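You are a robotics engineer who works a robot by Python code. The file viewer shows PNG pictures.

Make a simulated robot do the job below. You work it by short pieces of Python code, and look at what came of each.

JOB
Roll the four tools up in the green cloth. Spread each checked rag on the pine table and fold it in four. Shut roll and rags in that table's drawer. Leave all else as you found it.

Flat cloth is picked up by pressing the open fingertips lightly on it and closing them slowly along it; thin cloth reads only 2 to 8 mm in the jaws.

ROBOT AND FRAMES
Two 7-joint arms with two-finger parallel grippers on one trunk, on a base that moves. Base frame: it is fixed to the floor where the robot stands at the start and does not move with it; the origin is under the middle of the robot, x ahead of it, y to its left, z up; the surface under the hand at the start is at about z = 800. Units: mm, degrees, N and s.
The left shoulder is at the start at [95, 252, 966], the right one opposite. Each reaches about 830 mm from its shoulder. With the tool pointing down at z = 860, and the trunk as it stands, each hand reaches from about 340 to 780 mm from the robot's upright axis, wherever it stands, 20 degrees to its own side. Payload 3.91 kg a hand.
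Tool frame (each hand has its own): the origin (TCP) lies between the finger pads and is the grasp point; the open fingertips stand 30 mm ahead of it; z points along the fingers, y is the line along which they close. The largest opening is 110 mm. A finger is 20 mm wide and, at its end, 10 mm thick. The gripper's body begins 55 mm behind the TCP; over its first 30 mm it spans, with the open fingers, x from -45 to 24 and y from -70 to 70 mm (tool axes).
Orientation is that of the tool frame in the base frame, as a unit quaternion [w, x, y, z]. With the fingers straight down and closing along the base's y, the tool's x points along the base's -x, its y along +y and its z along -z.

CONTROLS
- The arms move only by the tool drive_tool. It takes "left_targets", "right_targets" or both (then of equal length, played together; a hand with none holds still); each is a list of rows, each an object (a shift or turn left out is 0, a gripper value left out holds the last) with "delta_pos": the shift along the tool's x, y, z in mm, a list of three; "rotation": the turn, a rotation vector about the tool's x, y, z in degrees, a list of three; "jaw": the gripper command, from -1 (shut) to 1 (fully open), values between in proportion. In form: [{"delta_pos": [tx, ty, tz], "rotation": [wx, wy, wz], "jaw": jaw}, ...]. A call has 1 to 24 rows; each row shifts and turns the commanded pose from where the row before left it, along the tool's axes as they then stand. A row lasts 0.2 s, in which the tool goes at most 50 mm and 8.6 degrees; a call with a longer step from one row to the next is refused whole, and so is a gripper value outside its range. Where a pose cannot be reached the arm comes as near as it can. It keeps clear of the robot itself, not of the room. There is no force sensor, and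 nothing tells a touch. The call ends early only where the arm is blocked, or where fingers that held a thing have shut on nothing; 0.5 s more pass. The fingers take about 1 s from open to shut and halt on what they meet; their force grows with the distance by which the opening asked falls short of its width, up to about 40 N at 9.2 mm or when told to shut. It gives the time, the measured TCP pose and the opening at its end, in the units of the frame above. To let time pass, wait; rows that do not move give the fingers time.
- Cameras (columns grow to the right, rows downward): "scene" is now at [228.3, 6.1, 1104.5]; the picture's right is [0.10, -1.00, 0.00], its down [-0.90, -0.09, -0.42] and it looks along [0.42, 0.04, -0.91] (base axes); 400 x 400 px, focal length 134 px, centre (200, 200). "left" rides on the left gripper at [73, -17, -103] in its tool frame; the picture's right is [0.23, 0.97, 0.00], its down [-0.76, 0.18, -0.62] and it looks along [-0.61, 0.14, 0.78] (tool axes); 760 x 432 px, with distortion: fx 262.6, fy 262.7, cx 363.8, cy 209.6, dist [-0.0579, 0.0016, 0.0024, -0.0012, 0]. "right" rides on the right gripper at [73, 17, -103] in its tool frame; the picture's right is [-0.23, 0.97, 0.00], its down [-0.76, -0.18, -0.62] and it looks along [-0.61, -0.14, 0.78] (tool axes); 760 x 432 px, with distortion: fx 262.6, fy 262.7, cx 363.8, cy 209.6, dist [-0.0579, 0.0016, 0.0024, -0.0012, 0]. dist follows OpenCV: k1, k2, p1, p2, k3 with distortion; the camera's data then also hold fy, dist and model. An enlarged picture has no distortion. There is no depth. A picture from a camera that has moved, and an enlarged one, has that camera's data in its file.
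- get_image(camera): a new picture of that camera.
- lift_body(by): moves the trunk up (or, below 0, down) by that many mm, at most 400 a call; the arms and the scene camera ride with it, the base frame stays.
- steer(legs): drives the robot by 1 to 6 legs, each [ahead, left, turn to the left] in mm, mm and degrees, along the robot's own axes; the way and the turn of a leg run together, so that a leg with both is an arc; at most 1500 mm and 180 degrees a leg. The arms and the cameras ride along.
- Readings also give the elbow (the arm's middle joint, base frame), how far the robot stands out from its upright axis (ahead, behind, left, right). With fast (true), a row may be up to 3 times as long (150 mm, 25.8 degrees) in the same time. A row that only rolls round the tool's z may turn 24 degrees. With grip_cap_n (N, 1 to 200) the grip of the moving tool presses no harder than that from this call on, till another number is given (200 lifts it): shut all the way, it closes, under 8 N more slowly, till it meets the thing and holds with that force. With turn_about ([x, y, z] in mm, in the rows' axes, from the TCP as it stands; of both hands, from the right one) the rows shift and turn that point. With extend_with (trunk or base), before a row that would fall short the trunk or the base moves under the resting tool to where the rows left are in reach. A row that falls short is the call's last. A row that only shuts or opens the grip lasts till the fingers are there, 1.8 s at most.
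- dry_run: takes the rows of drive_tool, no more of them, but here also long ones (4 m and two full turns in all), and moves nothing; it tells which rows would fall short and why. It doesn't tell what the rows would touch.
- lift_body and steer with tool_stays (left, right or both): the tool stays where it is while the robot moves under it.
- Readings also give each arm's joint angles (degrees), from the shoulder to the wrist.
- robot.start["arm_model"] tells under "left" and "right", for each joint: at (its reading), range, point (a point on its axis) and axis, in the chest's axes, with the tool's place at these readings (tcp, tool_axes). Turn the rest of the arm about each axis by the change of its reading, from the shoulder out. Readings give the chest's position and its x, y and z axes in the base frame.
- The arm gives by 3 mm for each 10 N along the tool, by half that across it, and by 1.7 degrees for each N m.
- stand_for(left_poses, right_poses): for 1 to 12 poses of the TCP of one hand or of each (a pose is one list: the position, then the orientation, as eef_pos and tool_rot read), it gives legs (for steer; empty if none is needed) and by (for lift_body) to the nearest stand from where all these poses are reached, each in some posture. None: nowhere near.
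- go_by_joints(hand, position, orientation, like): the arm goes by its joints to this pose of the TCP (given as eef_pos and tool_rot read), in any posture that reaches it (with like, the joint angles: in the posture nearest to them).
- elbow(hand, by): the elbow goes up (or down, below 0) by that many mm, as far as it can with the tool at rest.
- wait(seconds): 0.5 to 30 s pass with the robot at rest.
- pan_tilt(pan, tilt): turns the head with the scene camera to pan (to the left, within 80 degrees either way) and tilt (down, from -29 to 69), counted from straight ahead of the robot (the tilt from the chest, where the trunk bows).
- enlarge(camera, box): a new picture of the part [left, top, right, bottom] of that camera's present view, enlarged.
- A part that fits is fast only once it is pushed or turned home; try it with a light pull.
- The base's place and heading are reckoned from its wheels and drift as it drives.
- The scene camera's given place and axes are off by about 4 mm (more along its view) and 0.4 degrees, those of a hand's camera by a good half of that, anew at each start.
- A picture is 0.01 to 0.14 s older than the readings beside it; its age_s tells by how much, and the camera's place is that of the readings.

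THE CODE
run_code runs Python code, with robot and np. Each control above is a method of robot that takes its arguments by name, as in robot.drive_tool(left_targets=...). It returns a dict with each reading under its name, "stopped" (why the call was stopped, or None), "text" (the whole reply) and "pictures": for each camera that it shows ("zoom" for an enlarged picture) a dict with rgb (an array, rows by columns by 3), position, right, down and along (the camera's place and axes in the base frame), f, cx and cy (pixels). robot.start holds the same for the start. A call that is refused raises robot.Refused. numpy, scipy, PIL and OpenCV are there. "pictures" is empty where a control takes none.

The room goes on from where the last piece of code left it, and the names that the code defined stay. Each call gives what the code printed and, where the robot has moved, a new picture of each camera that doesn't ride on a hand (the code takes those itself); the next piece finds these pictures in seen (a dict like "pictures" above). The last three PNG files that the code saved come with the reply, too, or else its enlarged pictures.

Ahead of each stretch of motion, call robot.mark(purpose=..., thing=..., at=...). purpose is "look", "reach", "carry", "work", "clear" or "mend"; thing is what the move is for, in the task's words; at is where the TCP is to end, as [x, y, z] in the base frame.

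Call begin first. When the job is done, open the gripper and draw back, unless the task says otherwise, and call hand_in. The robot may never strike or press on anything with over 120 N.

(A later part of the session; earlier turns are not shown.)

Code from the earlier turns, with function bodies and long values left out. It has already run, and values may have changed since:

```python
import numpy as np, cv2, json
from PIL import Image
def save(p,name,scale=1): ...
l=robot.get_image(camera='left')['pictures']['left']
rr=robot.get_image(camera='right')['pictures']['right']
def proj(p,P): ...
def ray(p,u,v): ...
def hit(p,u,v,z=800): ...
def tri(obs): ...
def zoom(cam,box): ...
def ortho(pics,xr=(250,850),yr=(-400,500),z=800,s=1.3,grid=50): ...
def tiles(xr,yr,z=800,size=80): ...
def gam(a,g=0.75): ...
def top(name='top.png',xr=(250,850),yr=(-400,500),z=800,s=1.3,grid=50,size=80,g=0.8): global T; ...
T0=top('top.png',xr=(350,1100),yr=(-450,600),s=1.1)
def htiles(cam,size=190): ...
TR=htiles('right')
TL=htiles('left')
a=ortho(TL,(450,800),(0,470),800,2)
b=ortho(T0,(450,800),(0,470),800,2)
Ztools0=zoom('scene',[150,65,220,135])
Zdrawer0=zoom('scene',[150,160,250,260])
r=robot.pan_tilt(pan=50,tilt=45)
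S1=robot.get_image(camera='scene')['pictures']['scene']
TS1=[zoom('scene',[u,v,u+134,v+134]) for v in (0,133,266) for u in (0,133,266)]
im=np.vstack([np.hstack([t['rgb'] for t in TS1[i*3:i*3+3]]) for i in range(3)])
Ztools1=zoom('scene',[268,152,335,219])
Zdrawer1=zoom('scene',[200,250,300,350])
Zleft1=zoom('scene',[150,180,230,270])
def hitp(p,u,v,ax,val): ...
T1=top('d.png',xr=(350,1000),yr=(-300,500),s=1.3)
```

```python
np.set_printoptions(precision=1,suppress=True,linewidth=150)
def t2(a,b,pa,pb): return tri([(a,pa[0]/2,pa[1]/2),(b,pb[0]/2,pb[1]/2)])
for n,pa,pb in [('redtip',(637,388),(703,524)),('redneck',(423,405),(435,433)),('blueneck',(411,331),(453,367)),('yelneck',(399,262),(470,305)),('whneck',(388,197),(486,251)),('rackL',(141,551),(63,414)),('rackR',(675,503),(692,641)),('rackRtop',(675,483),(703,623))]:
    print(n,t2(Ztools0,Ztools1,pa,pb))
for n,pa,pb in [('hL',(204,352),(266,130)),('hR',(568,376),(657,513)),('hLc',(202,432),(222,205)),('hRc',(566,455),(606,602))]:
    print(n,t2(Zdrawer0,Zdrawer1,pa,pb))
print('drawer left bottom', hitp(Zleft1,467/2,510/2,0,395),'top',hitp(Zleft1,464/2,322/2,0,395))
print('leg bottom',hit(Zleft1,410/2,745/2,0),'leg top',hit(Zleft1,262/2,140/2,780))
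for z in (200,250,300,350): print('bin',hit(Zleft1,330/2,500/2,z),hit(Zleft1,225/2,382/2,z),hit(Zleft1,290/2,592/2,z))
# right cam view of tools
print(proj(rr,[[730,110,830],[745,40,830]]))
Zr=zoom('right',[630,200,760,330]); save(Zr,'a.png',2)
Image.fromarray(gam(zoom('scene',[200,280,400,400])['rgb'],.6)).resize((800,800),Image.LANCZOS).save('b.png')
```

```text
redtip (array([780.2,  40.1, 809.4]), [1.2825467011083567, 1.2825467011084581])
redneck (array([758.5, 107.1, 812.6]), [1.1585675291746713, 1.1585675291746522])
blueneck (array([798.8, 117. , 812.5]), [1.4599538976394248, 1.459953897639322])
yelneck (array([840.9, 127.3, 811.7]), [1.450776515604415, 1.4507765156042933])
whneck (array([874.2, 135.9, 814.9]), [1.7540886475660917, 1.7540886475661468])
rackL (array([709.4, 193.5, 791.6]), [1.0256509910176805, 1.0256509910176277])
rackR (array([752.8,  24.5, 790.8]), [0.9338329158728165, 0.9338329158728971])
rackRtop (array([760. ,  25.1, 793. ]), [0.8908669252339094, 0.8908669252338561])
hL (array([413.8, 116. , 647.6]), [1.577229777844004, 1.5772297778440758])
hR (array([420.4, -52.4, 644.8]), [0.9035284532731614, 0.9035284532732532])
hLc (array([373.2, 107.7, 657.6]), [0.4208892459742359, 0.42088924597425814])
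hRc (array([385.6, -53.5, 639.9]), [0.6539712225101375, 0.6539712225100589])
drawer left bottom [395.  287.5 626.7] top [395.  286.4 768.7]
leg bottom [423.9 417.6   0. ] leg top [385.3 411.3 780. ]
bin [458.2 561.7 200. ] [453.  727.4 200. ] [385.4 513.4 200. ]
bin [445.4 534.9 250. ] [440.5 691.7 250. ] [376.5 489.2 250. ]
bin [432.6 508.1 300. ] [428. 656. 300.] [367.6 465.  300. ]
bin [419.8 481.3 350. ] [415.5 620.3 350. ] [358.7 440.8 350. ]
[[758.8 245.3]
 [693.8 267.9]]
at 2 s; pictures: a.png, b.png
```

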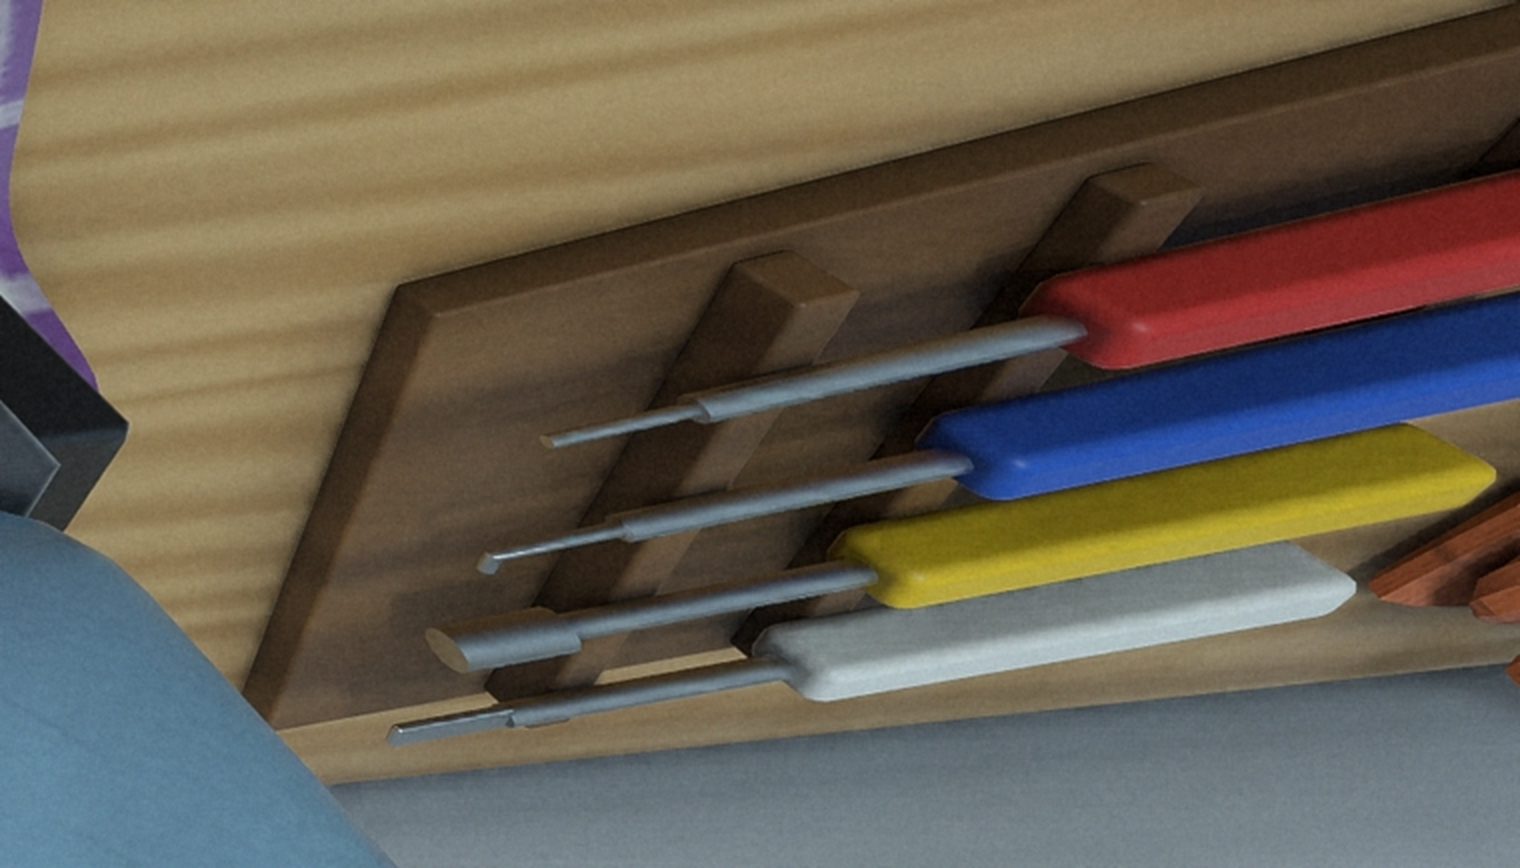

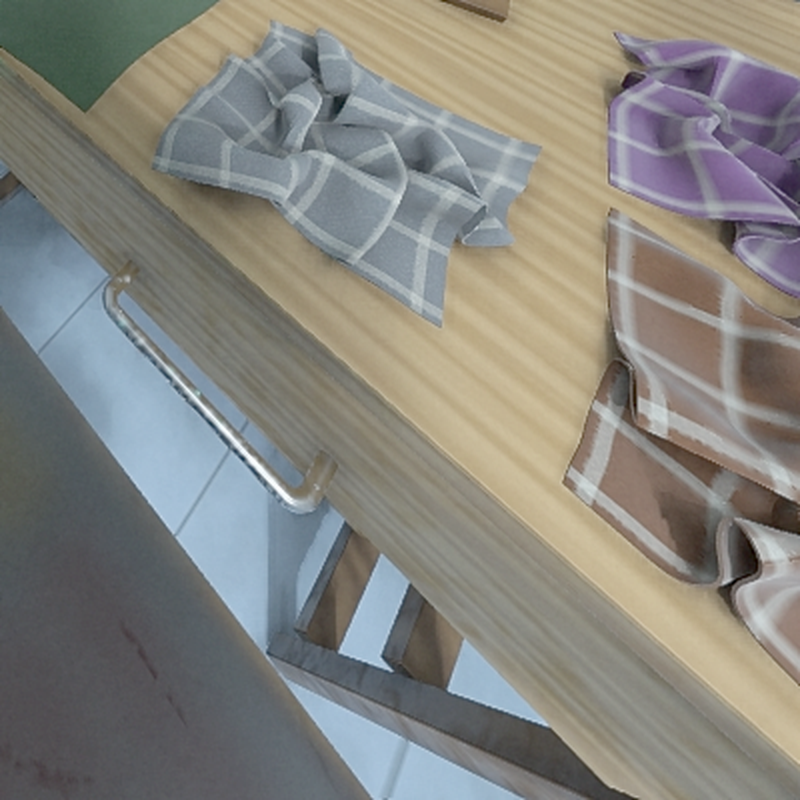

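```python
for n,pa,pb in [('redtip',(637,388),(546,441)),('redneck',(423,405),(1068,330)),('blueneck',(411,331),(956,463)),('yelneck',(399,262),(864,575)),('whneck',(388,197),(779,668)),('rackR',(675,503),(397,287)),('rackRtop',(675,483),(436,316)),('whtip',(580,187),(393,736)),('yeltip',(594,248),(447,651))]:
    print(n,t2(Ztools0,Zr,pa,pb))
from scipy.spatial.transform import Rotation as Rot, Slerp
from scipy.optimize import least_squares
AM=robot.start['arm_model']
def q2R(q): return Rot.from_quat([q[1],q[2],q[3],q[0]]).as_matrix()
def R2q(R):
    q=Rot.from_matrix(R).as_quat(); return [float(q[3]),float(q[0]),float(q[1]),float(q[2])]
def rv(v): return cv2.Rodrigues(np.radians(np.asarray(v,float)))[0]
def fk(h,q,st=None,full=False):
    st=st or ST; m=AM[h]; R=np.eye(3); t=np.zeros(3); pts=[]
    for i in range(7):
        a=np.array(m['axis'][i]); p=np.array(m['point'][i]); pts.append(R@p+t)
        Ri=rv(a/np.linalg.norm(a)*(q[i]-m['at'][i])); t=t+R@(p-Ri@p); R=R@Ri
    C=np.array(st['chest axes']).T; c=np.array(st['chest position'])
    P=C@(R@np.array(m['tcp'])+t)+c; Ro=C@R@np.array(m['tool_axes']).T
    if full: return P,Ro,[C@x+c for x in pts]
    return P,Ro
ST=robot.start
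print(fk('left',ST['left_joint angles'],full=True))
def ik(h,P,R,q0=None,st=None,w=0.02):
    st=st or ST
    q0=np.array(q0 if q0 is not None else st[h+'_joint angles'],float); rg=np.array(AM[h]['range'])
    def f(q):
        p,r=fk(h,q,st); return np.r_[p-P,3*np.degrees(Rot.from_matrix(r@R.T).as_rotvec()),w*(q-q0)]
    s=least_squares(f,np.clip(q0,rg[:,0]+1.1,rg[:,1]-1.1),bounds=(rg[:,0]+1,rg[:,1]-1),max_nfev=60)
    return s.x,np.linalg.norm(s.fun[:3]),np.linalg.norm(s.fun[3:6])/3
R0=np.array([[-1,0,0],[0,1,0],[0,0,-1.]])
def Rd(yaw=0,pitch=0,roll=0):
    # yaw about base z; then pitch>0 points the fingers toward +x, roll>0 points them toward +y
    return rv([0,-pitch,0])@rv([roll,0,0])@rv([0,0,yaw])@R0
for h,P in [('left',[725,140,840]),('left',[840,170,840]),('right',[725,140,840]),('right',[840,170,840])]:
    for yaw in (-76,104):
        print(h,P,yaw,ik(h,P,Rd(yaw)))
print(robot.stand_for(left_poses=[[725,140,840]+R2q(Rd(-76)),[840,170,840]+R2q(Rd(-76)),[470,340,835]+R2q(Rd(-90))]))
```

```text
redtip (array([760.4,  38.4, 822. ]), [0.6161580513023817, 0.6161580513024066])
redneck (array([744.2, 103.9, 822.6]), [0.8515832142320288, 0.8515832142321635])
blueneck (array([783.3, 113.3, 822.9]), [0.9479625416671605, 0.9479625416672709])
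yelneck (array([822.5, 122.9, 823.3]), [1.1339301261464836, 1.1339301261465948])
whneck (array([862.5, 132.7, 823. ]), [1.0173183541495523, 1.017318354149282])
rackR (array([739.5,  23.7, 800.4]), [0.5725431188390157, 0.5725431188390903])
rackRtop (array([739.5,  24.1, 807. ]), [0.9784806046259026, 0.9784806046257308])
whtip (array([877.6,  67.7, 822.6]), [1.4488924373556613, 1.4488924373555496])
yeltip (array([837.7,  59.2, 822.9]), [0.9426895670690011, 0.9426895670689686])
(array([537.1, 264.3, 877.8]), array([[-1.,  0., -0.],
       [ 0.,  1.,  0.],
       [ 0.,  0., -1.]]), [array([ 95.2, 182.1, 966.3]), array([ 95.2, 252.1, 966.3]), array([158.2, 327.8, 982.7]), array([ 327.5,  484.9, 1025.3]), array([ 410.5,  426.8, 1042.7]), array([ 538.5,  263.7, 1067.8]), array([ 538.2,  263.9, 1012.8])])
left [725, 140, 840] -76 (array([134. ,  -2.6, -94.9,  15.5,  96.7, -94.7, -57.8]), np.float64(0.28425524489599724), np.float64(0.10416130283634434))
left [725, 140, 840] 104 (array([134.1,  -3.3, -96.4,  14.2,  98.2, -94.6, 121.4]), np.float64(0.17892206844920808), np.float64(0.06558353902601961))
left [840, 170, 840] -76 (array([132.1,  -1.1, -90.1,  10.8,  89.2, -76.6, -64. ]), np.float64(50.10351769198974), np.float64(17.950273351940055))
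left [840, 170, 840] 104 (array([130.8,  -1.3, -75.5,  10.7,  74.7, -78. , 115.8]), np.float64(50.12286946305847), np.float64(17.957611951131977))
right [725, 140, 840] -76 (array([133. , -22. , -90. ,  19.1,  91.8, -77.1, 117.4]), np.float64(47.4205592101332), np.float64(17.046720767292708))
right [725, 140, 840] 104 (array([133. , -22. , -90. ,  19.1,  91.8, -77.1, -62.6]), np.float64(47.475342294351954), np.float64(17.067835673091942))
right [840, 170, 840] -76 (array([130.3, -22. , -89.9,  14.6,  87.9, -58.5, 113.6]), np.float64(108.1794278994614), np.float64(33.94148100597655))
right [840, 170, 840] 104 (array([130.3, -22. , -89.9,  14.6,  87.9, -58.4, -66.4]), np.float64(108.22333789936962), np.float64(33.96232291048977))
{'stopped': None, 'text': 'legs: [[150.0, -75.0, 0.0], [0.0, 0.0, -30.0]]\nby: 0.0', 'legs': [[150.0, -75.0, 0.0], [0.0, 0.0, -30.0]], 'by': 0.0, 'pictures': {}}
at 2 s; pictures: scene
```

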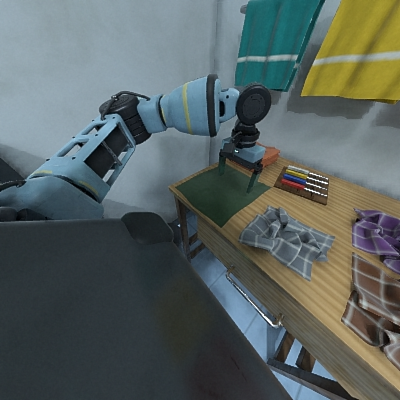

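```python
from scipy.interpolate import PchipInterpolator, CubicSpline
def upd(r):
    global ST
    if 'left_eef_pos' in r: ST=r
    return r
upd(r)
def pose(h): return np.array(ST[h+'_eef_pos'],float), q2R(ST[h+'_tool_rot'])
def jw(w): return float(np.clip(2*w/110-1,-1,1))
def rows_from(P,R,seq):
    rows=[]
    for p,r_,w in seq:
        row={'delta_pos':[round(float(x),3) for x in R.T@(p-P)],'rotation':[round(float(x),3) for x in np.degrees(Rot.from_matrix(R.T@r_).as_rotvec())]}
        if w is not None: row['jaw']=jw(w)
        rows.append(row); P,R=p,r_
    return rows
def dry1(h,P,R):
    p,r_=pose(h); return robot.dry_run(**{h+'_targets':rows_from(p,r_,[(np.array(P,float),R,None)])})['text']
print(dry1('left',[755,145,848],Rd(-76)))
print(dry1('left',[755,145,848],Rd(-76,10)))
print(dry1('left',[815,160,848],Rd(-76)))
print(dry1('left',[815,160,848],Rd(-76,15)))
print(dry1('right',[660,235,848],Rd(90,15,15)))
def stb(bx,by,hd=0,dz=0):
    s=dict(robot.start); Rz=rv([0,0,hd]); s['chest position']=Rz@np.array([80,0,978.5+dz])+[bx,by,0]; s['chest axes']=(Rz@np.array(robot.start['chest axes']).T).T; return s
for b in [(0,0,0),(50,0,0),(50,100,0),(70,120,0),(50,100,10),(30,80,15)]:
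    s=stb(*b); print(b)
    for h,P,R in [('left',[755,145,848],Rd(-76)),('left',[815,160,848],Rd(-76,10)),('left',[565,345,830],Rd(-90)),('left',[545,345,840],Rd(-90,58)),('right',[670,235,830],Rd(90,10,15)),('right',[565,235,830],Rd(90,0,10)),('right',[545,235,840],Rd(90,58,10))]:
        q,e1,e2=ik(h,P,R,st=s); print('  ',h,P,q,round(e1,1),round(e2,1))
```

```text
left hand would fall short: row 1 (row 1: the arm is stretched; short by 32.0 mm and 9.0 degrees; no clear posture reaches the last pose from here; it does with the base 100.0 mm ahead and 0.0 to the left; it does with the tool turned by [7.0, -29.0, 0.0] degrees about the base axes; with extend_with the robot looks for a place from which the rows are in reach)
every row is in reach
left hand would fall short: row 1 (row 1: the arm is stretched; short by 91.0 mm and 23.0 degrees; no clear posture reaches the last pose from here; it does with the base 200.0 mm ahead and 0.0 to the left; with extend_with the robot looks for a place from which the rows are in reach)
left hand would fall short: row 1 (row 1: the arm is stretched; short by 47.0 mm and 13.0 degrees; no clear posture reaches the last pose from here; it does with the base 100.0 mm ahead and 0.0 to the left; with extend_with the robot looks for a place from which the rows are in reach)
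right hand would fall short: row 1 (row 1: the arm would meet the robot's body; short by 114.0 mm and 21.0 degrees; no clear posture reaches the last pose from here; it does with the base 71.0 mm ahead and 71.0 to the left; with extend_with the robot looks for a place from which the rows are in reach)
(0, 0, 0)
   left [755, 145, 848] [133.7  -4.  -88.5  10.8  89.6 -91.5 -61.1] 13.0 4.8
   left [815, 160, 848] [132.6  -2.4 -86.2  10.8  84.2 -77.2 -62.6] 24.3 8.7
   left [565, 345, 830] [136.3  55.8 -93.1  93.9  95.2 -93.8 -51.9] 0.0 0.0
   left [545, 345, 840] [ 136.1   80.3 -104.6  134.5   31.6  -57.   -15.8] 0.0 0.0
   right [670, 235, 830] [130.8 -22.  -90.   32.9  92.1 -62.8 -36. ] 34.0 11.2
   right [565, 235, 830] [133.3 -22.  -90.   43.6  98.7 -76.7 -24.3] 18.3 6.6
   right [545, 235, 840] [ 135.7  -22.  -102.2   76.6   41.2  -78.9   14.7] 0.0 0.0
(50, 0, 0)
   left [755, 145, 848] [135.4   9.1 -93.3  39.6  96.5 -94.6 -45.4] 0.0 0.0
   left [815, 160, 848] [134.3  -2.6 -95.5  11.6  94.5 -85.1 -61.8] 1.6 0.6
   left [565, 345, 830] [137.1  62.8 -92.8 106.2  95.8 -94.2 -46.4] 0.0 0.0
   left [545, 345, 840] [ 135.2   87.5 -103.7  143.    31.3  -58.8  -16.7] 3.1 0.6
   right [670, 235, 830] [132.  -22.  -90.   39.1  91.8 -68.  -29.8] 18.3 6.3
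   right [565, 235, 830] [134.3 -22.  -90.   51.1  99.  -79.5 -16.9] 8.1 2.9
   right [545, 235, 840] [129.4 -22.  -96.   84.5  34.1 -90.4  14.1] 0.1 0.0
(50, 100, 0)
   left [755, 145, 848] [134.7 -13.2 -94.3  11.4  97.1 -94.9 -51.3] 2.0 0.7
   left [815, 160, 848] [133.3 -11.5 -86.2  10.8  84.2 -82.6 -53.6] 11.4 4.2
   left [565, 345, 830] [135.9  50.5 -91.3 108.6  96.6 -93.2 -31.8] 0.0 0.0
   left [545, 345, 840] [ 151.8   60.6 -121.1  143.    32.1  -72.9    6.6] 16.5 3.2
   right [670, 235, 830] [132.3  -8.7 -89.2  53.5  92.  -75.  -28.8] 0.0 0.0
   right [565, 235, 830] [132.3  -5.2 -87.   72.8  95.8 -84.  -11.8] 0.0 0.0
   right [545, 235, 840] [ 147.3   -9.2 -108.7  107.2   45.5  -83.2   32.4] 0.0 0.0
(70, 120, 0)
   left [755, 145, 848] [135.3  -7.4 -93.2  28.3  97.3 -94.8 -40.2] 0.1 0.0
   left [815, 160, 848] [133.7 -13.6 -87.6  11.   85.8 -84.9 -51.4] 5.6 2.1
   left [565, 345, 830] [135.8  49.6 -90.8 113.1  97.1 -93.  -26.4] 0.0 0.0
   left [545, 345, 840] [ 160.2   50.8 -128.2  143.    38.3  -73.9   15.4] 28.7 6.4
   right [670, 235, 830] [132.4  -2.5 -89.2  65.5  90.7 -74.9 -22.8] 0.0 0.0
   right [565, 235, 830] [132.2  -0.7 -86.8  81.9  95.4 -83.8  -7.2] 0.0 0.0
   right [545, 235, 840] [ 147.7   -7.1 -108.3  113.6   45.2  -86.6   35.2] 0.0 0.0
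(50, 100, 10)
   left [755, 145, 848] [134.4 -22.  -90.3  13.1  93.4 -87.1 -50.7] 23.1 8.5
   left [815, 160, 848] [132.6 -21.5 -84.7  10.8  82.5 -74.2 -53.5] 33.5 11.8
   left [565, 345, 830] [134.8  34.  -90.6  97.4  96.4 -92.6 -36.4] 0.0 0.0
   left [545, 345, 840] [ 143.2   47.6 -112.6  138.2   28.3  -72.7    7.2] 0.0 0.0
   right [670, 235, 830] [132.6   9.5 -89.9  72.3  89.5 -75.1 -17.8] 0.0 0.0
   right [565, 235, 830] [132.2  10.1 -87.3  87.   94.9 -83.8  -2.9] 0.0 0.0
   right [545, 235, 840] [ 147.1    1.2 -110.3  116.4   45.7  -90.3   37.1] 0.0 0.0
(30, 80, 15)
   left [755, 145, 848] [134.  -22.  -90.   18.   92.7 -80.3 -50.8] 40.3 14.7
   left [815, 160, 848] [132.3 -22.  -90.1  14.8  87.4 -66.8 -53.6] 52.5 17.8
   left [565, 345, 830] [134.4  25.6 -90.9  85.7  96.  -92.6 -44.8] 0.0 0.0
   left [545, 345, 840] [ 142.6   42.5 -111.8  129.6   29.7  -64.8    3.6] 0.0 0.0
   right [670, 235, 830] [132.6  13.1 -90.2  70.7  89.4 -75.2 -18.1] 0.0 0.0
   right [565, 235, 830] [132.2  13.9 -87.6  85.6  94.8 -83.8  -3.1] 0.0 0.0
   right [545, 235, 840] [ 146.7    5.  -111.4  115.    45.7  -90.4   36.5] 0.0 0.0
at 2 s; pictures: scene
```

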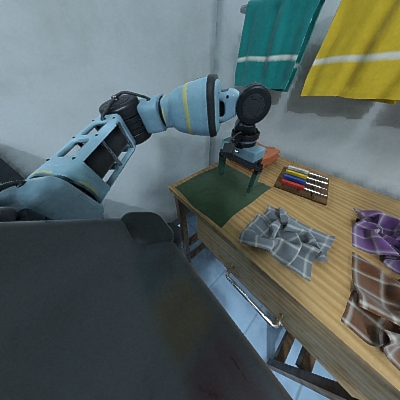

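```python
def interp(P0,R0_,w0,keys,ease=True):
    # keys: (n_rows, P, R, opening); None keeps the last
    ts=[0];Ps=[P0];Rs=[R0_];Ws=[w0]
    for n,P,R,w in keys:
        ts.append(ts[-1]+n); Ps.append(Ps[-1] if P is None else np.array(P,float)); Rs.append(Rs[-1] if R is None else R); Ws.append(Ws[-1] if w is None else w)
    ts=np.array(ts,float); tt=np.arange(1,ts[-1]+1)
    def pc(Y):
        Y=np.array(Y,float)
        if ease: return PchipInterpolator(np.r_[-1,ts,ts[-1]+1],np.concatenate([Y[:1],Y,Y[-1:]]))(tt)
        return PchipInterpolator(ts,Y)(tt)
    pp=pc(Ps)
    rr_=Slerp(ts,Rot.from_matrix(np.array(Rs)))(tt).as_matrix()
    ww=np.interp(tt,ts,Ws)
    return [(pp[i],rr_[i],float(ww[i])) for i in range(len(tt))]
JAW={'left':110.,'right':110.}
def plan(left=None,right=None,ease=True):
    out={};seqs={}
    for h,k in (('left',left),('right',right)):
        if k is None: continue
        P,R=pose(h); seqs[h]=interp(P,R,JAW[h],k,ease)
    n=max(len(s) for s in seqs.values())
    for h,s in seqs.items():
        s+= [s[-1]]*(n-len(s)); P,R=pose(h); out[h+'_targets']=rows_from(P,R,s)
    return out,seqs
def brief():
    for h in ('left','right'):
        P,R=pose(h); print(' ',h,P,'z-axis',np.round(R[:,2],2).tolist(),'y-axis',np.round(R[:,1],2).tolist(),'open',ST[h+'_opening'],'q',ST[h+'_joint angles'],'elb',ST[h+'_elbow'])
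    print('  t',ST['t'],'base',ST['robot x, y, heading'],'chest',ST['chest position'])
def go(left=None,right=None,dry=False,ease=True,force=False,**kw):
    a,seqs=plan(left,right,ease)
    for k,rows in a.items():
        mp=max(np.linalg.norm(r['delta_pos']) for r in rows); mr=max(np.linalg.norm(r['rotation']) for r in rows)
        mt=max([np.linalg.norm(r['rotation']) for r in rows if np.linalg.norm(r['rotation'][:2])>1e-2]+[0])
        if dry or mp>50 or mt>8.6 or len(rows)>24: print(k,len(rows),'rows, max step',round(mp,1),round(mr,1))
    d=robot.dry_run(**a)['text']
    if dry or 'every row is in reach' not in d: print('DRY:',d)
    if dry: return
    if 'every row is in reach' not in d and not force: raise RuntimeError('not in reach')
    r=upd(robot.drive_tool(**a,**kw))
    for h,s in seqs.items():
        JAW[h]=s[-1][2]; e=pose(h)[0]-s[-1][0]
        print(' ',h,'err',e,'rot err',round(float(np.degrees(Rot.from_matrix(pose(h)[1]@s[-1][1].T).magnitude())),1))
    if r['stopped']: print('STOPPED',r['stopped'])
    brief()
    if r['stopped'] and not force: raise RuntimeError('stopped')
    return r
def pic(cam): return robot.get_image(camera=cam)['pictures'][cam]
robot.mark(purpose='look',thing='room for the base under the pine table',at=[480,-270,930])
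go(left=[(12,[520,300,930],Rd(-80),50)],right=[(12,[480,-270,930],Rd(90),70)])
rp=pic('right'); lp=pic('left')
Image.fromarray(gam(rp['rgb'],.7)).resize((1520,864),Image.LANCZOS).save('r.png')
Image.fromarray(gam(lp['rgb'],.7)).resize((1520,864),Image.LANCZOS).save('l.png')
```

```text
left err [ 0.   0.7 -0.4] rot err 0.2
  right err [-0.1 -0.2 -0.4] rot err 0.3
  left [520.  300.7 929.6] z-axis [0.0, -0.0, -1.0] y-axis [0.98, 0.17, -0.0] open 50.0 q [142.3, 54.0, -84.0, 100.9, 102.6, -105.8, -30.9] elb [306.2, 504.1, 1029.0]
  right [ 479.9 -270.2  929.6] z-axis [-0.0, 0.0, -1.0] y-axis [-1.0, -0.0, 0.0] open 70.0 q [142.3, 54.7, -81.9, 110.5, 105.8, -105.5, -31.5] elb [303.0, -505.9, 1029.1]
  t 4.4 base [-0.8, -0.0, 0.2] chest [78.4, 0.0, 981.5]
at 4 s; pictures: scene, r.png, l.png
```

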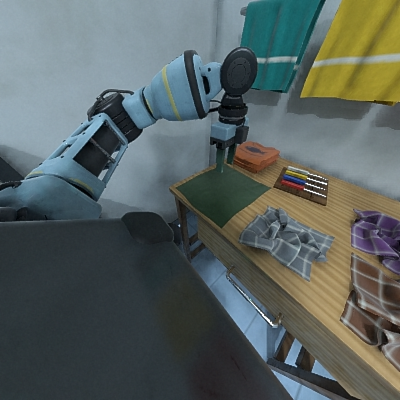

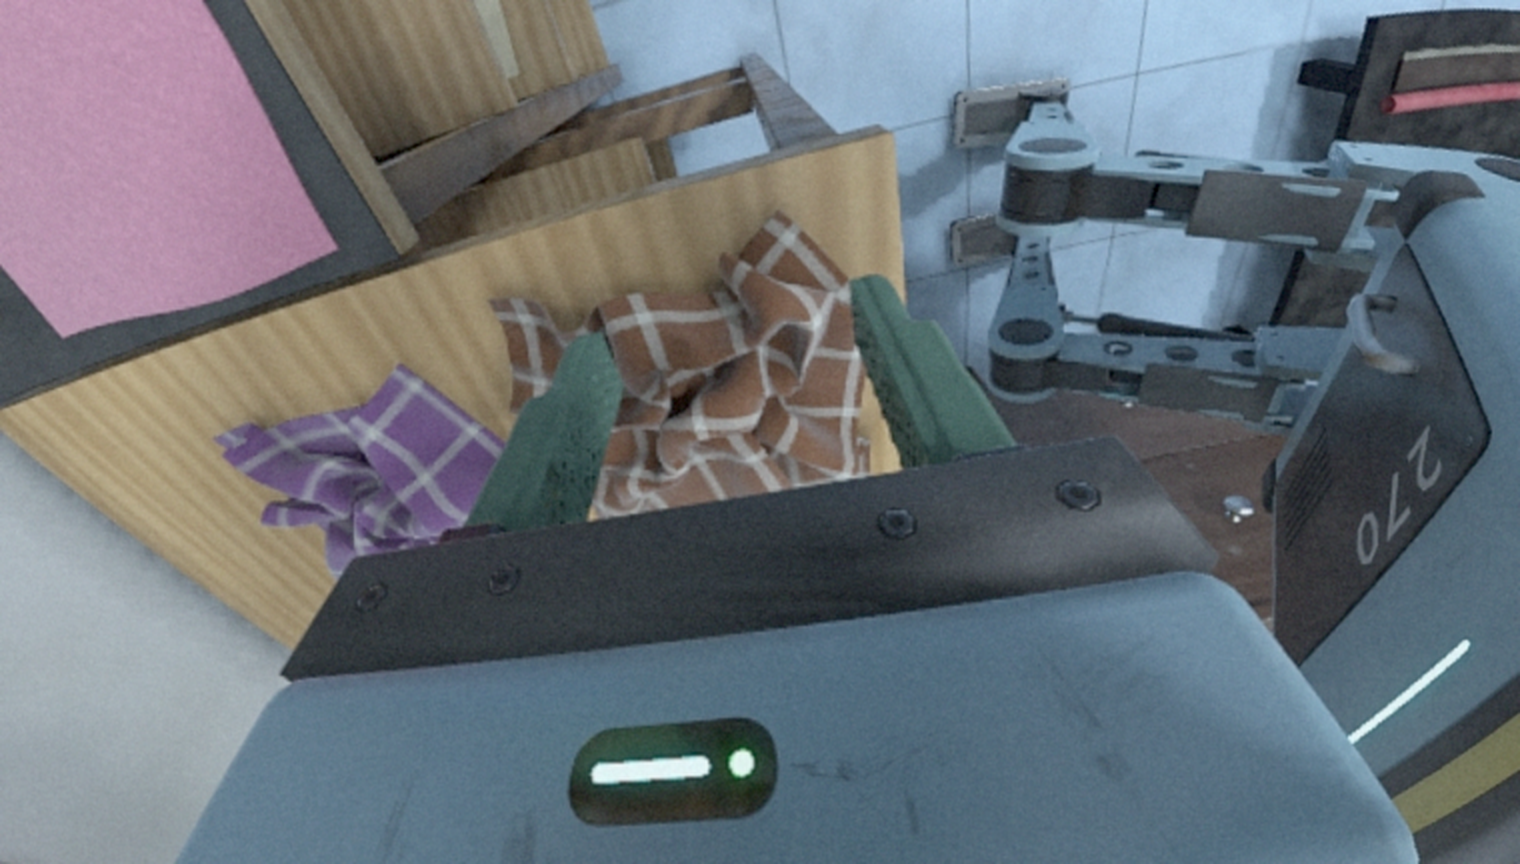

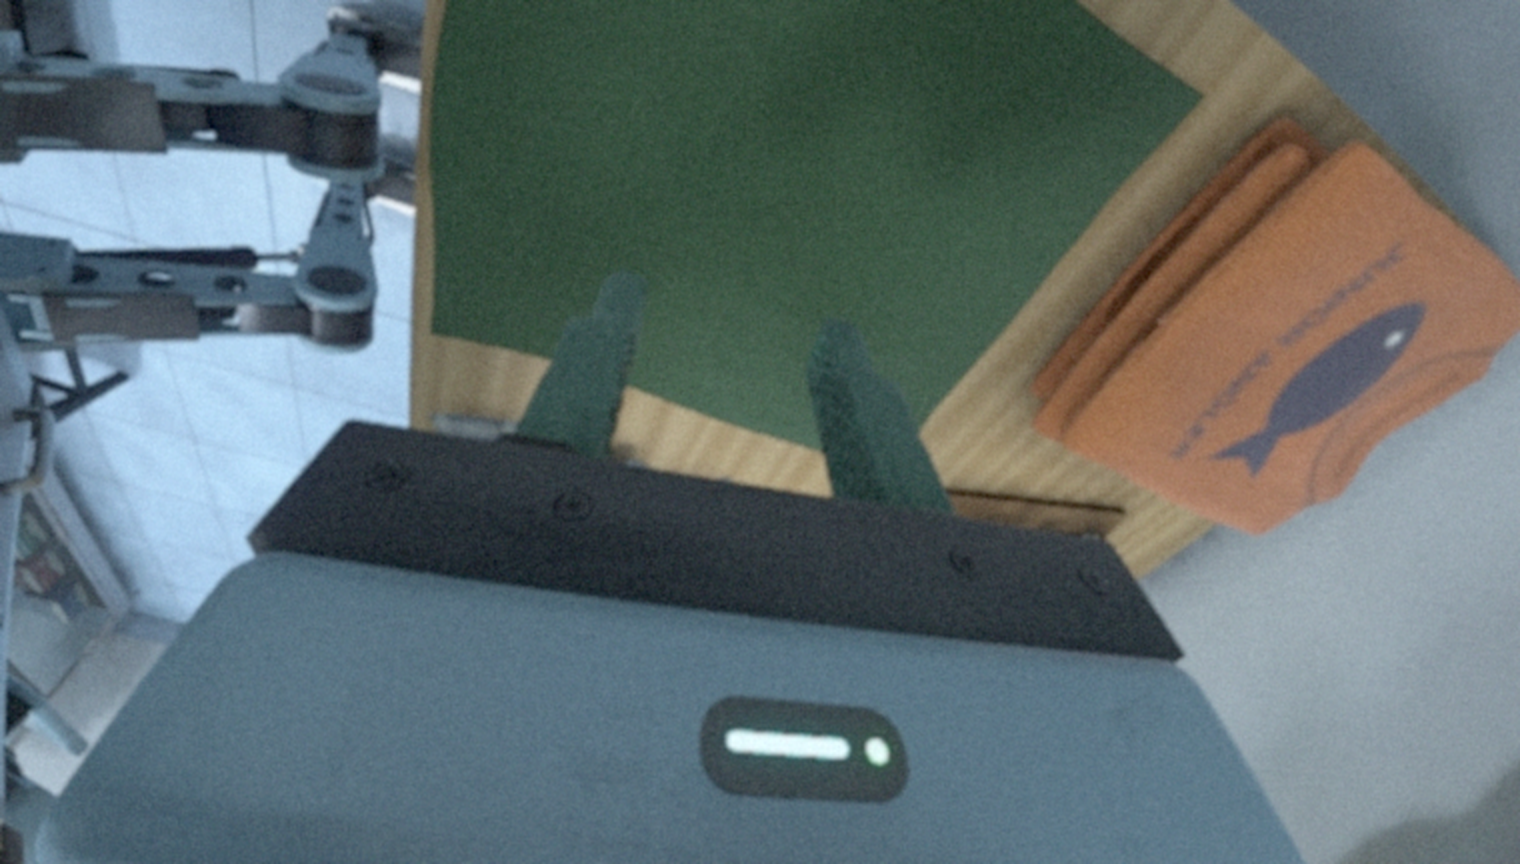

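```python
print('R knee',t2(rp,lp,(1045,190),(340,308)))
print('L knee',t2(rp,lp,(1028,358),(338,122)))
for u,v in [(955,95),(955,148),(1068,80),(950,222),(950,262)]: print('foot',hit(rp,u/2,v/2,20))
print('knee front R',hitp(rp,1000/2,195/2,1,-110),'L',hitp(rp,988/2,358/2,1,110))
print('table leg R',hit(rp,750/2,55/2,0),'other leg',hit(rp,618/2,70/2,0), 'table corner',hit(rp,892/2,132/2))
print('chest',hitp(rp,1265/2,490/2,1,0),hitp(rp,1275/2,600/2,1,0),hitp(rp,1350/2,320/2,1,0))
print('stack',[hit(lp,u/2,v/2,z) for u,v,z in [(1035,390,800),(1285,120,800),(1065,435,850),(1350,140,850)]])
print(ST['stands out'])
TL=htiles('left')
Image.fromarray(gam(ortho(TL,(370,900),(100,480),800,2))).save('a.png')
```

```text
R knee (array([ 142.4, -109.7,  418.9]), [1.815213208089128, 1.8152132080892605])
L knee (array([136.5, 126.9, 413.5]), [0.6764503469561388, 0.6764503469560449])
foot [ 109.2 -153.3   20. ]
foot [108.2 -66.6  20. ]
foot [ -83.4 -141.1   20. ]
foot [115.3  68.4  20. ]
foot [113.7 151.7  20. ]
knee front R [ 190.9 -110.   407.1] L [195.4 110.  419.9]
table leg R [ 437.8 -280.8    0. ] other leg [ 657.6 -310.     0. ] table corner [ 407.5 -291.8  800. ]
chest [138.9   0.  786.2] [192.8   0.  867.9] [-86.6   0.  609.6]
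stack [array([712.4, 284.5, 800. ]), array([715.3, 438.9, 800. ]), array([697.2, 288.7, 850. ]), array([695.5, 432.2, 850. ])]
[580.0, 320.0, 570.0, 580.0]
at 4 s; pictures: a.png
```

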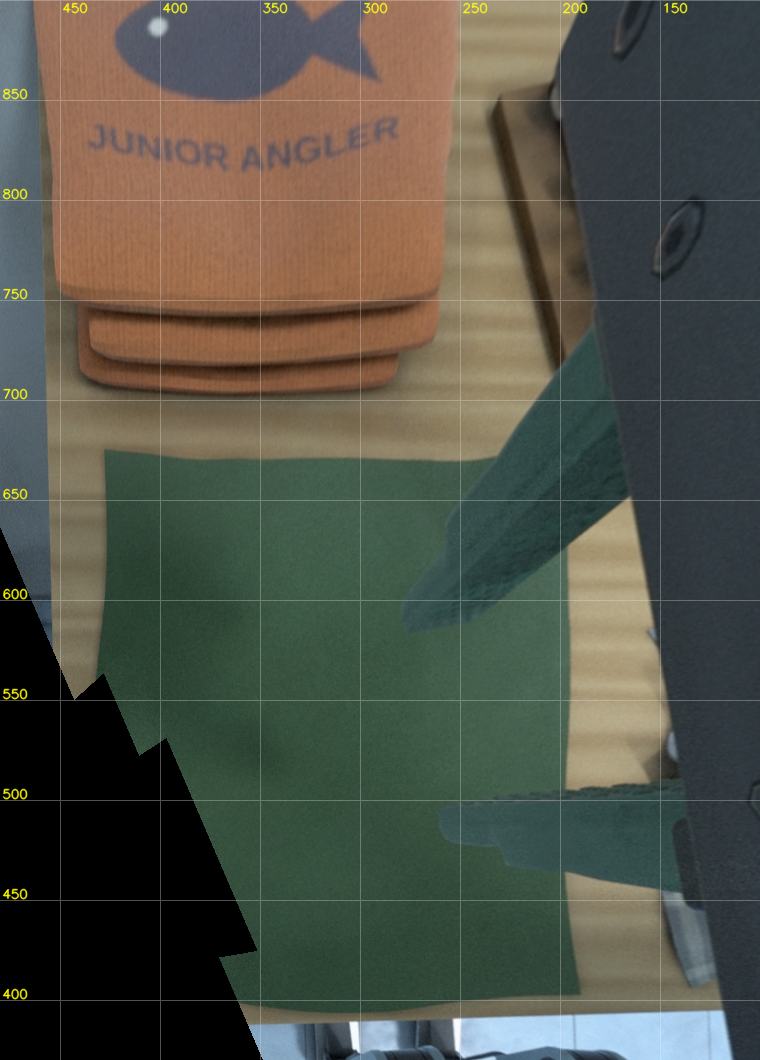

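```python
TR2=htiles('right'); TL2=TL
T2=tiles((350,1000),(-300,500))
VIEWS={'S0':T0,'S1':T1,'L0':[l],'R0':TR,'L1':TL2,'R1':TR2}
FE={'gNL':(404,428),'gNR':(407,187),'gFL':(688,431),'gFR':(691,189),'tNL':(388,448),'tNR':(408,-286),'tFR':(968,-273),'rackR':(739,24),'rackL':(698,189),'brFL':(611,-74),'puNL':(630,-69),'puNR':(667,-238),'brNL':(431,-92),'grNR':(455,-30)}
sheet=[]
for vn,V in VIEWS.items():
    row=[]
    for fn,(x,y) in FE.items():
        a=gam(ortho(V,(x-22,x+22),(y-22,y+22),800,3,0),.7).copy()
        cv2.drawMarker(a,(66,66),(255,0,0),cv2.MARKER_CROSS,8,1); cv2.putText(a,vn+' '+fn,(1,10),0,.38,(255,255,0),1); a[-1]=0;a[:,-1]=0
        row.append(a)
    sheet.append(np.hstack(row))
Image.fromarray(np.vstack(sheet)).save('a.png')
```

```text
at 4 s; pictures: a.png
```

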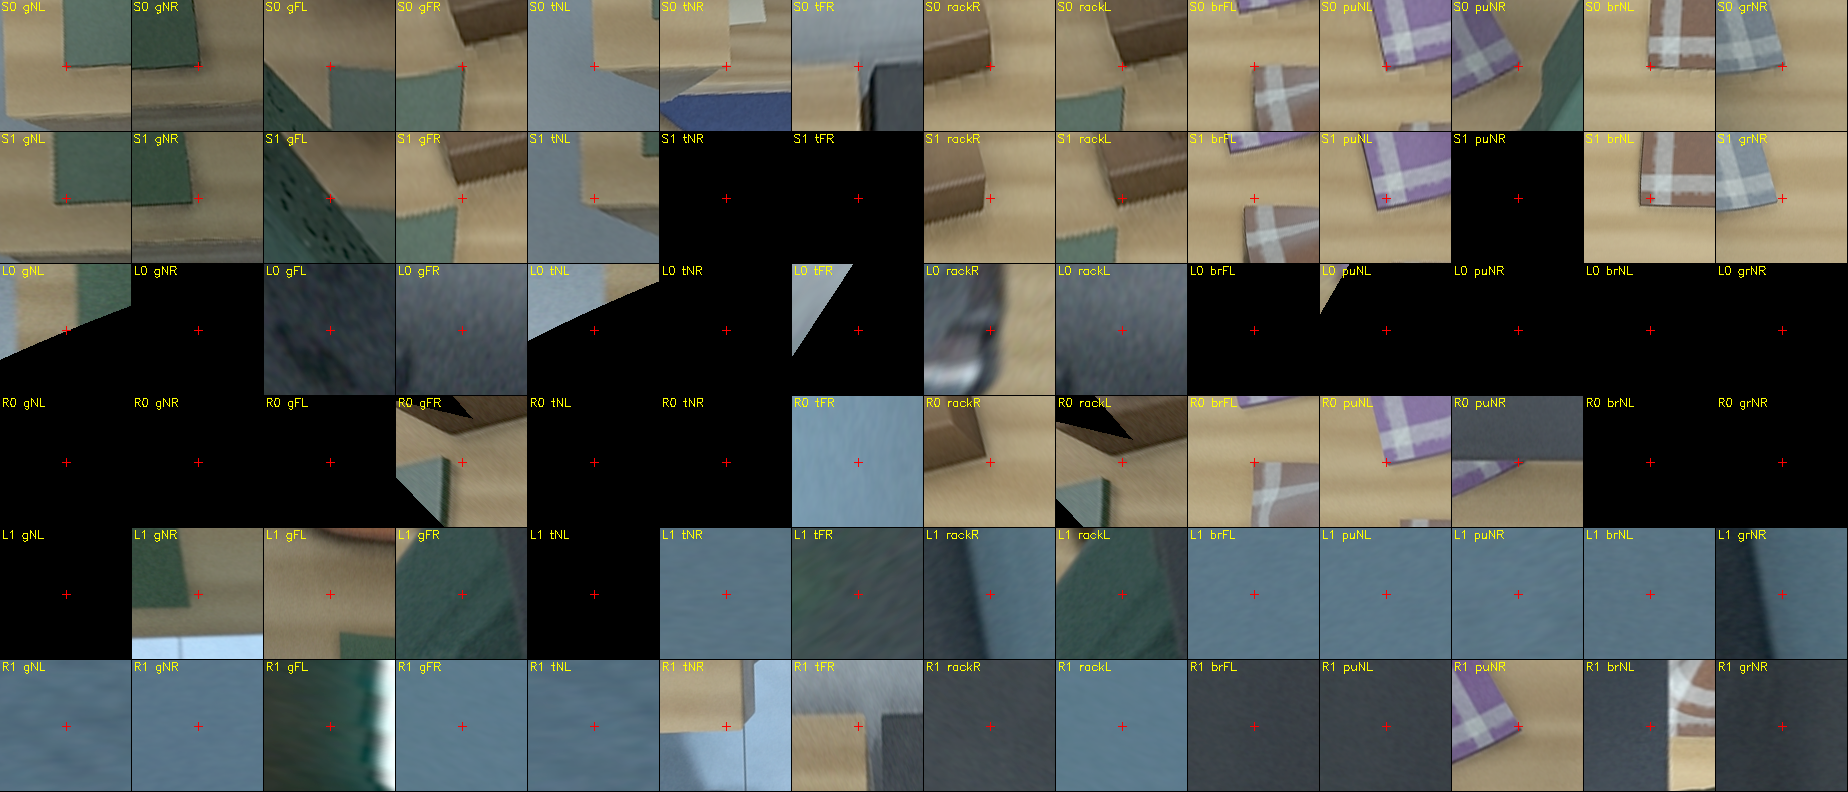

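```python
def tips(P,R,w,zz=30):
    out=[]
    for s in (-1,1):
        out.append(np.array([P+R@np.array([x,s*y,zz]) for x,y in [(-10,w/2),(10,w/2),(10,w/2+10),(-10,w/2+10)]]))
    return out
def overlay(p,polys,sc=2,g=.7,col=(255,0,0)):
    a=cv2.resize(gam(p['rgb'],g),None,fx=sc,fy=sc,interpolation=cv2.INTER_CUBIC)
    for q in polys:
        uv=proj(p,q)*sc-.5
        cv2.polylines(a,[np.round(uv*8).astype(np.int32)],True,col,1,cv2.LINE_AA,3)
    return a
def zat(cam,P,half=34):
    uv=proj(pic(cam),P); W,H=(400,400) if cam=='scene' else (760,432)
    hw=half*(1 if cam=='scene' else 760/432)
    u=np.clip(uv[0],hw,W-hw);v=np.clip(uv[1],half,H-half)
    return zoom(cam,[u-hw,v-half,u+hw,v+half])
P,R=pose('left'); a=overlay(zat('scene',P+R[:,2]*20),tips(P,R,ST['left_opening']))
b=overlay(zat('left',P+R[:,2]*30,50),tips(P,R,ST['left_opening']),1)
P,R=pose('right'); c=overlay(zat('right',P+R[:,2]*30,60),tips(P,R,ST['right_opening']),1)
Image.fromarray(a).save('a.png'); Image.fromarray(np.vstack([b,c])).save('b.png')
s0=robot.start; pl=tips(np.array(s0['left_eef_pos']),q2R(s0['left_tool_rot']),110.2)+tips(np.array(s0['right_eef_pos']),q2R(s0['right_tool_rot']),110.2)
ims=[]
for q in pl:
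    c0=q.mean(0); best=min(T0,key=lambda t:np.abs(proj(t,c0)-200).max()); u,v=(proj(best,c0)*3).astype(int)
    a=cv2.copyMakeBorder(overlay(best,[q],3),200,200,200,200,0); ims.append(a[v:v+400,u:u+400])
Image.fromarray(np.hstack(ims)).save('c.png')
```

```text
at 4 s; pictures: a.png, b.png, c.png
```

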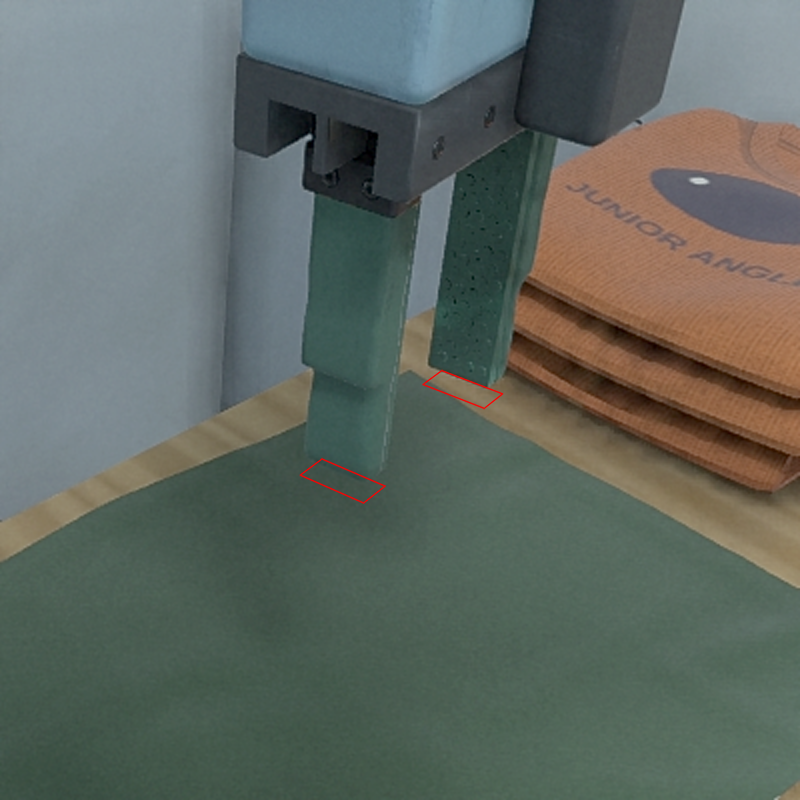

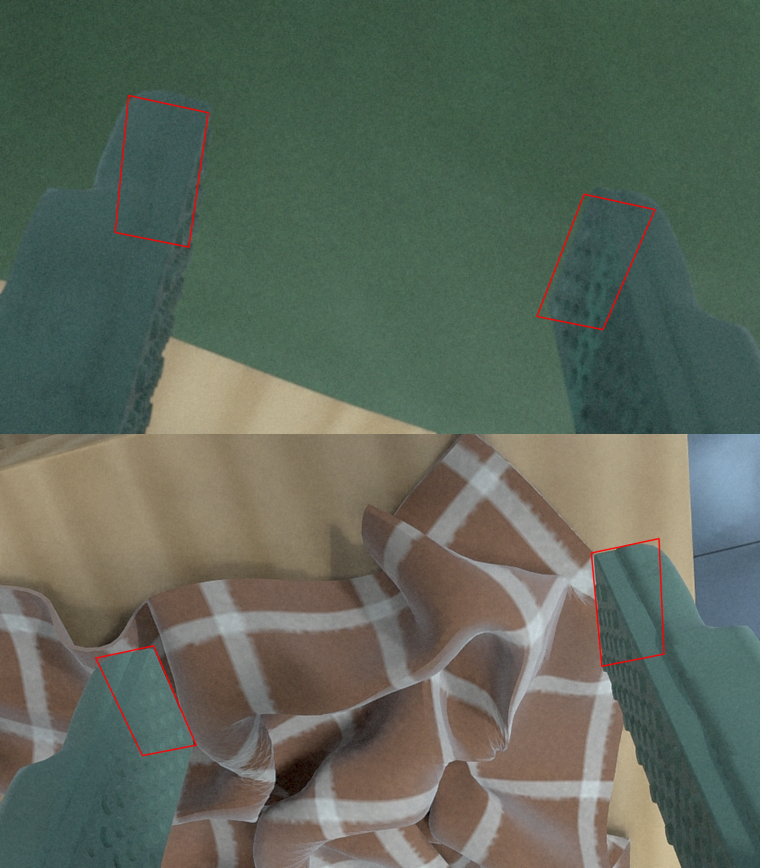

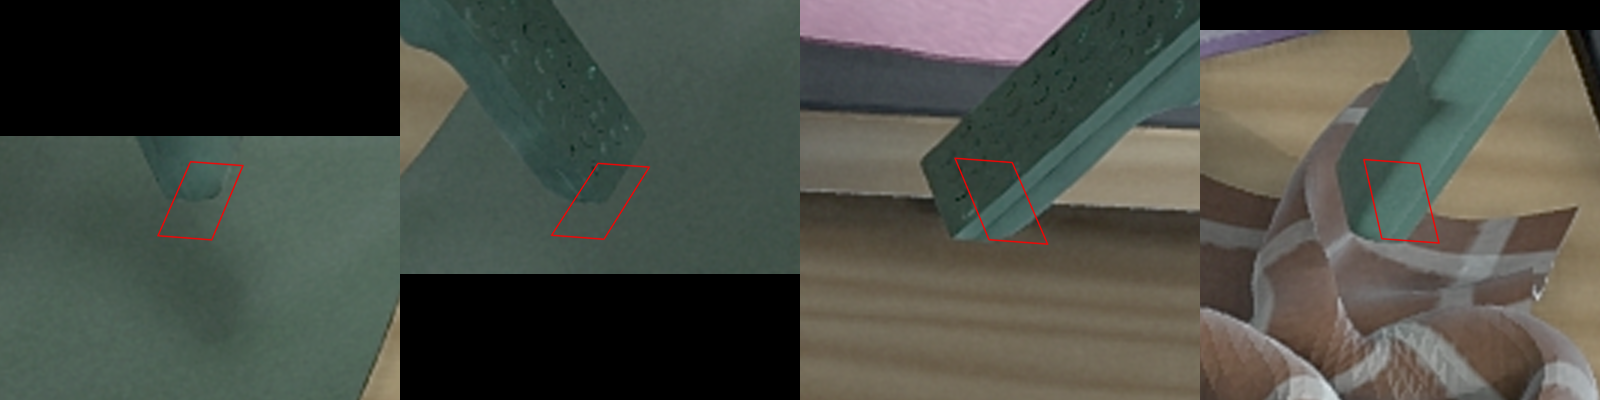

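```python
robot.mark(purpose='reach',thing='tools on the rack',at=[630,330,930])
upd(robot.pan_tilt(pan=10,tilt=55))
r=upd(robot.steer(legs=[[115,30,0]])); print(r['stopped']); brief()
T3=top(xr=(370,1000),yr=(-300,500),s=1.5)
```

```text
None
  left [636.9 329.  929.4] z-axis [0.0, -0.0, -1.0] y-axis [0.98, 0.17, -0.0] open 50.0 q [142.4, 54.0, -84.0, 100.9, 102.6, -105.8, -30.7] elb [422.9, 532.8, 1029.0]
  right [ 595.5 -241.4  929.4] z-axis [-0.0, 0.0, -1.0] y-axis [-1.0, 0.0, 0.0] open 70.0 q [142.3, 54.7, -81.9, 110.4, 105.8, -105.5, -31.3] elb [416.9, -476.9, 1028.9]
  t 7.4 base [116.9, 30.1, 0.0] chest [194.4, 29.8, 981.3]
at 7 s; pictures: scene, top.png
```

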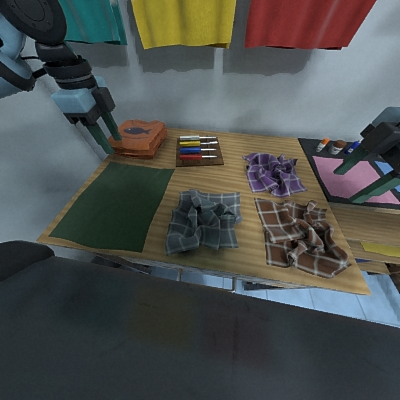

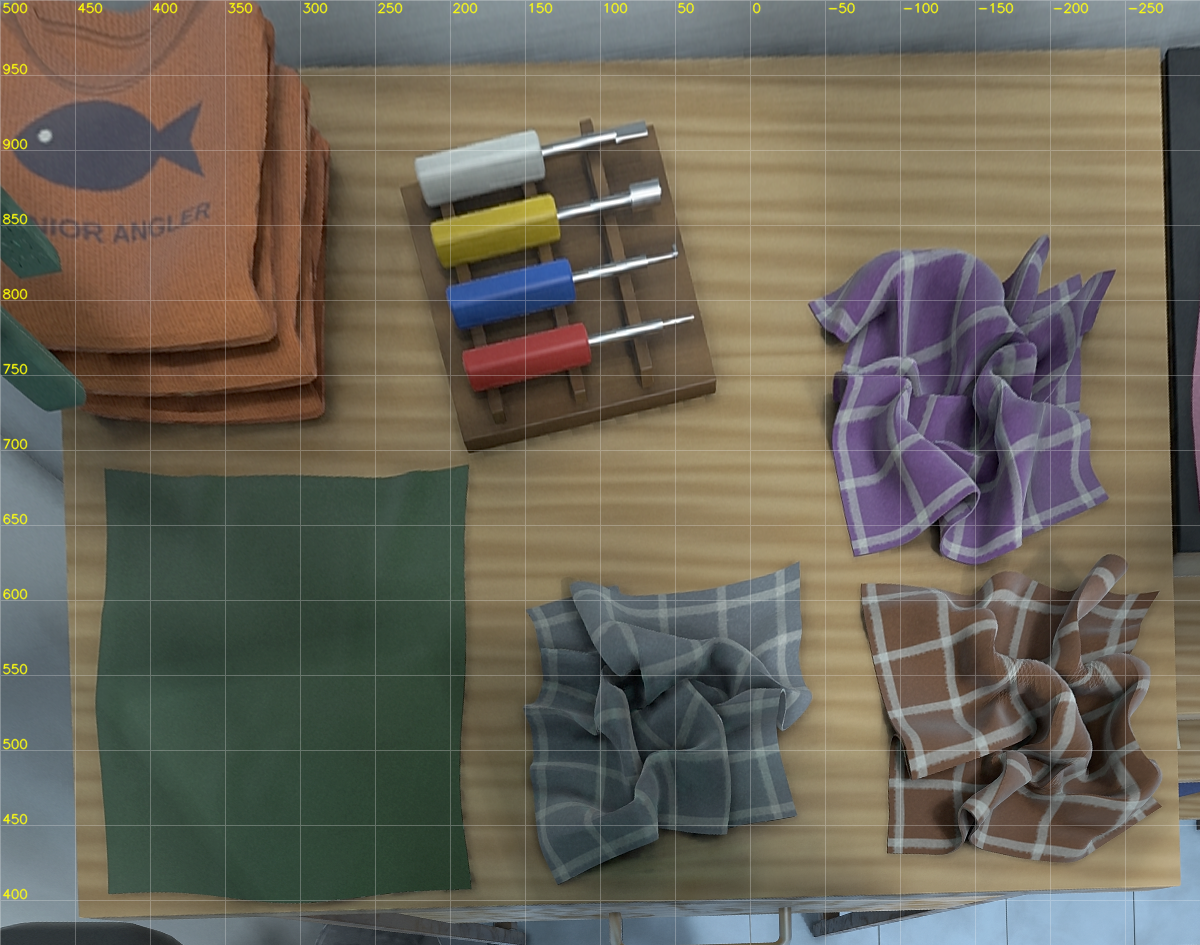

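```python
S3=pic('scene')
print('towel corner',tri([(S1,905/3,287/3),(S3,144,49)]),tri([(S1,865/3,275/3),(S3,124,44)]))
robot.mark(purpose='reach',thing='yellow and white tools',at=[828,161,847])
go(left=[(7,[790,190,925],Rd(-76,2),72)])
LA=htiles('left')
go(left=[(4,[826,162,890],Rd(-76,2),72)])
LB=htiles('left')
a=ortho(LA,(690,900),(60,290),831,3.5,10*5); b=ortho(LB,(690,900),(60,290),831,3.5,50)
Image.fromarray(gam(np.hstack([a,b]),.7)).save('a.png')
save(pic('left'),'l.png',2)
```

```text
towel corner (array([ 859.9,  282.9, 1057. ]), [0.2768110779207467, 0.27681107792000464]) (array([ 829.7,  319.2, 1067.5]), [0.3728915920008266, 0.37289159200087935])
  left err [-0.4 -0.6  0.3] rot err 0.3
  left [789.6 189.4 925.3] z-axis [0.03, -0.0, -1.0] y-axis [0.97, 0.24, 0.03] open 72.1 q [140.6, 17.0, -87.3, 53.8, 95.4, -101.2, -38.5] elb [529.0, 350.1, 1043.9]
  right [ 595.5 -241.3  929.7] z-axis [-0.0, 0.0, -1.0] y-axis [-1.0, 0.0, 0.0] open 70.0 q [142.4, 54.6, -81.9, 110.4, 105.9, -105.6, -31.3] elb [417.9, -477.0, 1028.9]
  t 9.2 base [117.4, 30.3, 0.0] chest [194.6, 29.8, 980.8]
  left err [0.4 1.2 0.2] rot err 0.5
  left [826.4 163.2 890.2] z-axis [0.04, -0.0, -1.0] y-axis [0.97, 0.25, 0.04] open 72.1 q [137.3, 5.8, -88.2, 34.4, 92.2, -97.7, -46.6] elb [540.0, 284.9, 1026.9]
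  right [ 595.5 -241.4  929.7] z-axis [-0.0, 0.0, -1.0] y-axis [-1.0, 0.0, 0.0] open 70.0 q [142.4, 54.6, -81.9, 110.4, 105.9, -105.6, -31.3] elb [417.9, -477.0, 1028.9]
  t 10.3 base [117.4, 30.3, 0.0] chest [194.5, 29.8, 980.8]
at 10 s; pictures: scene, a.png, l.png
```

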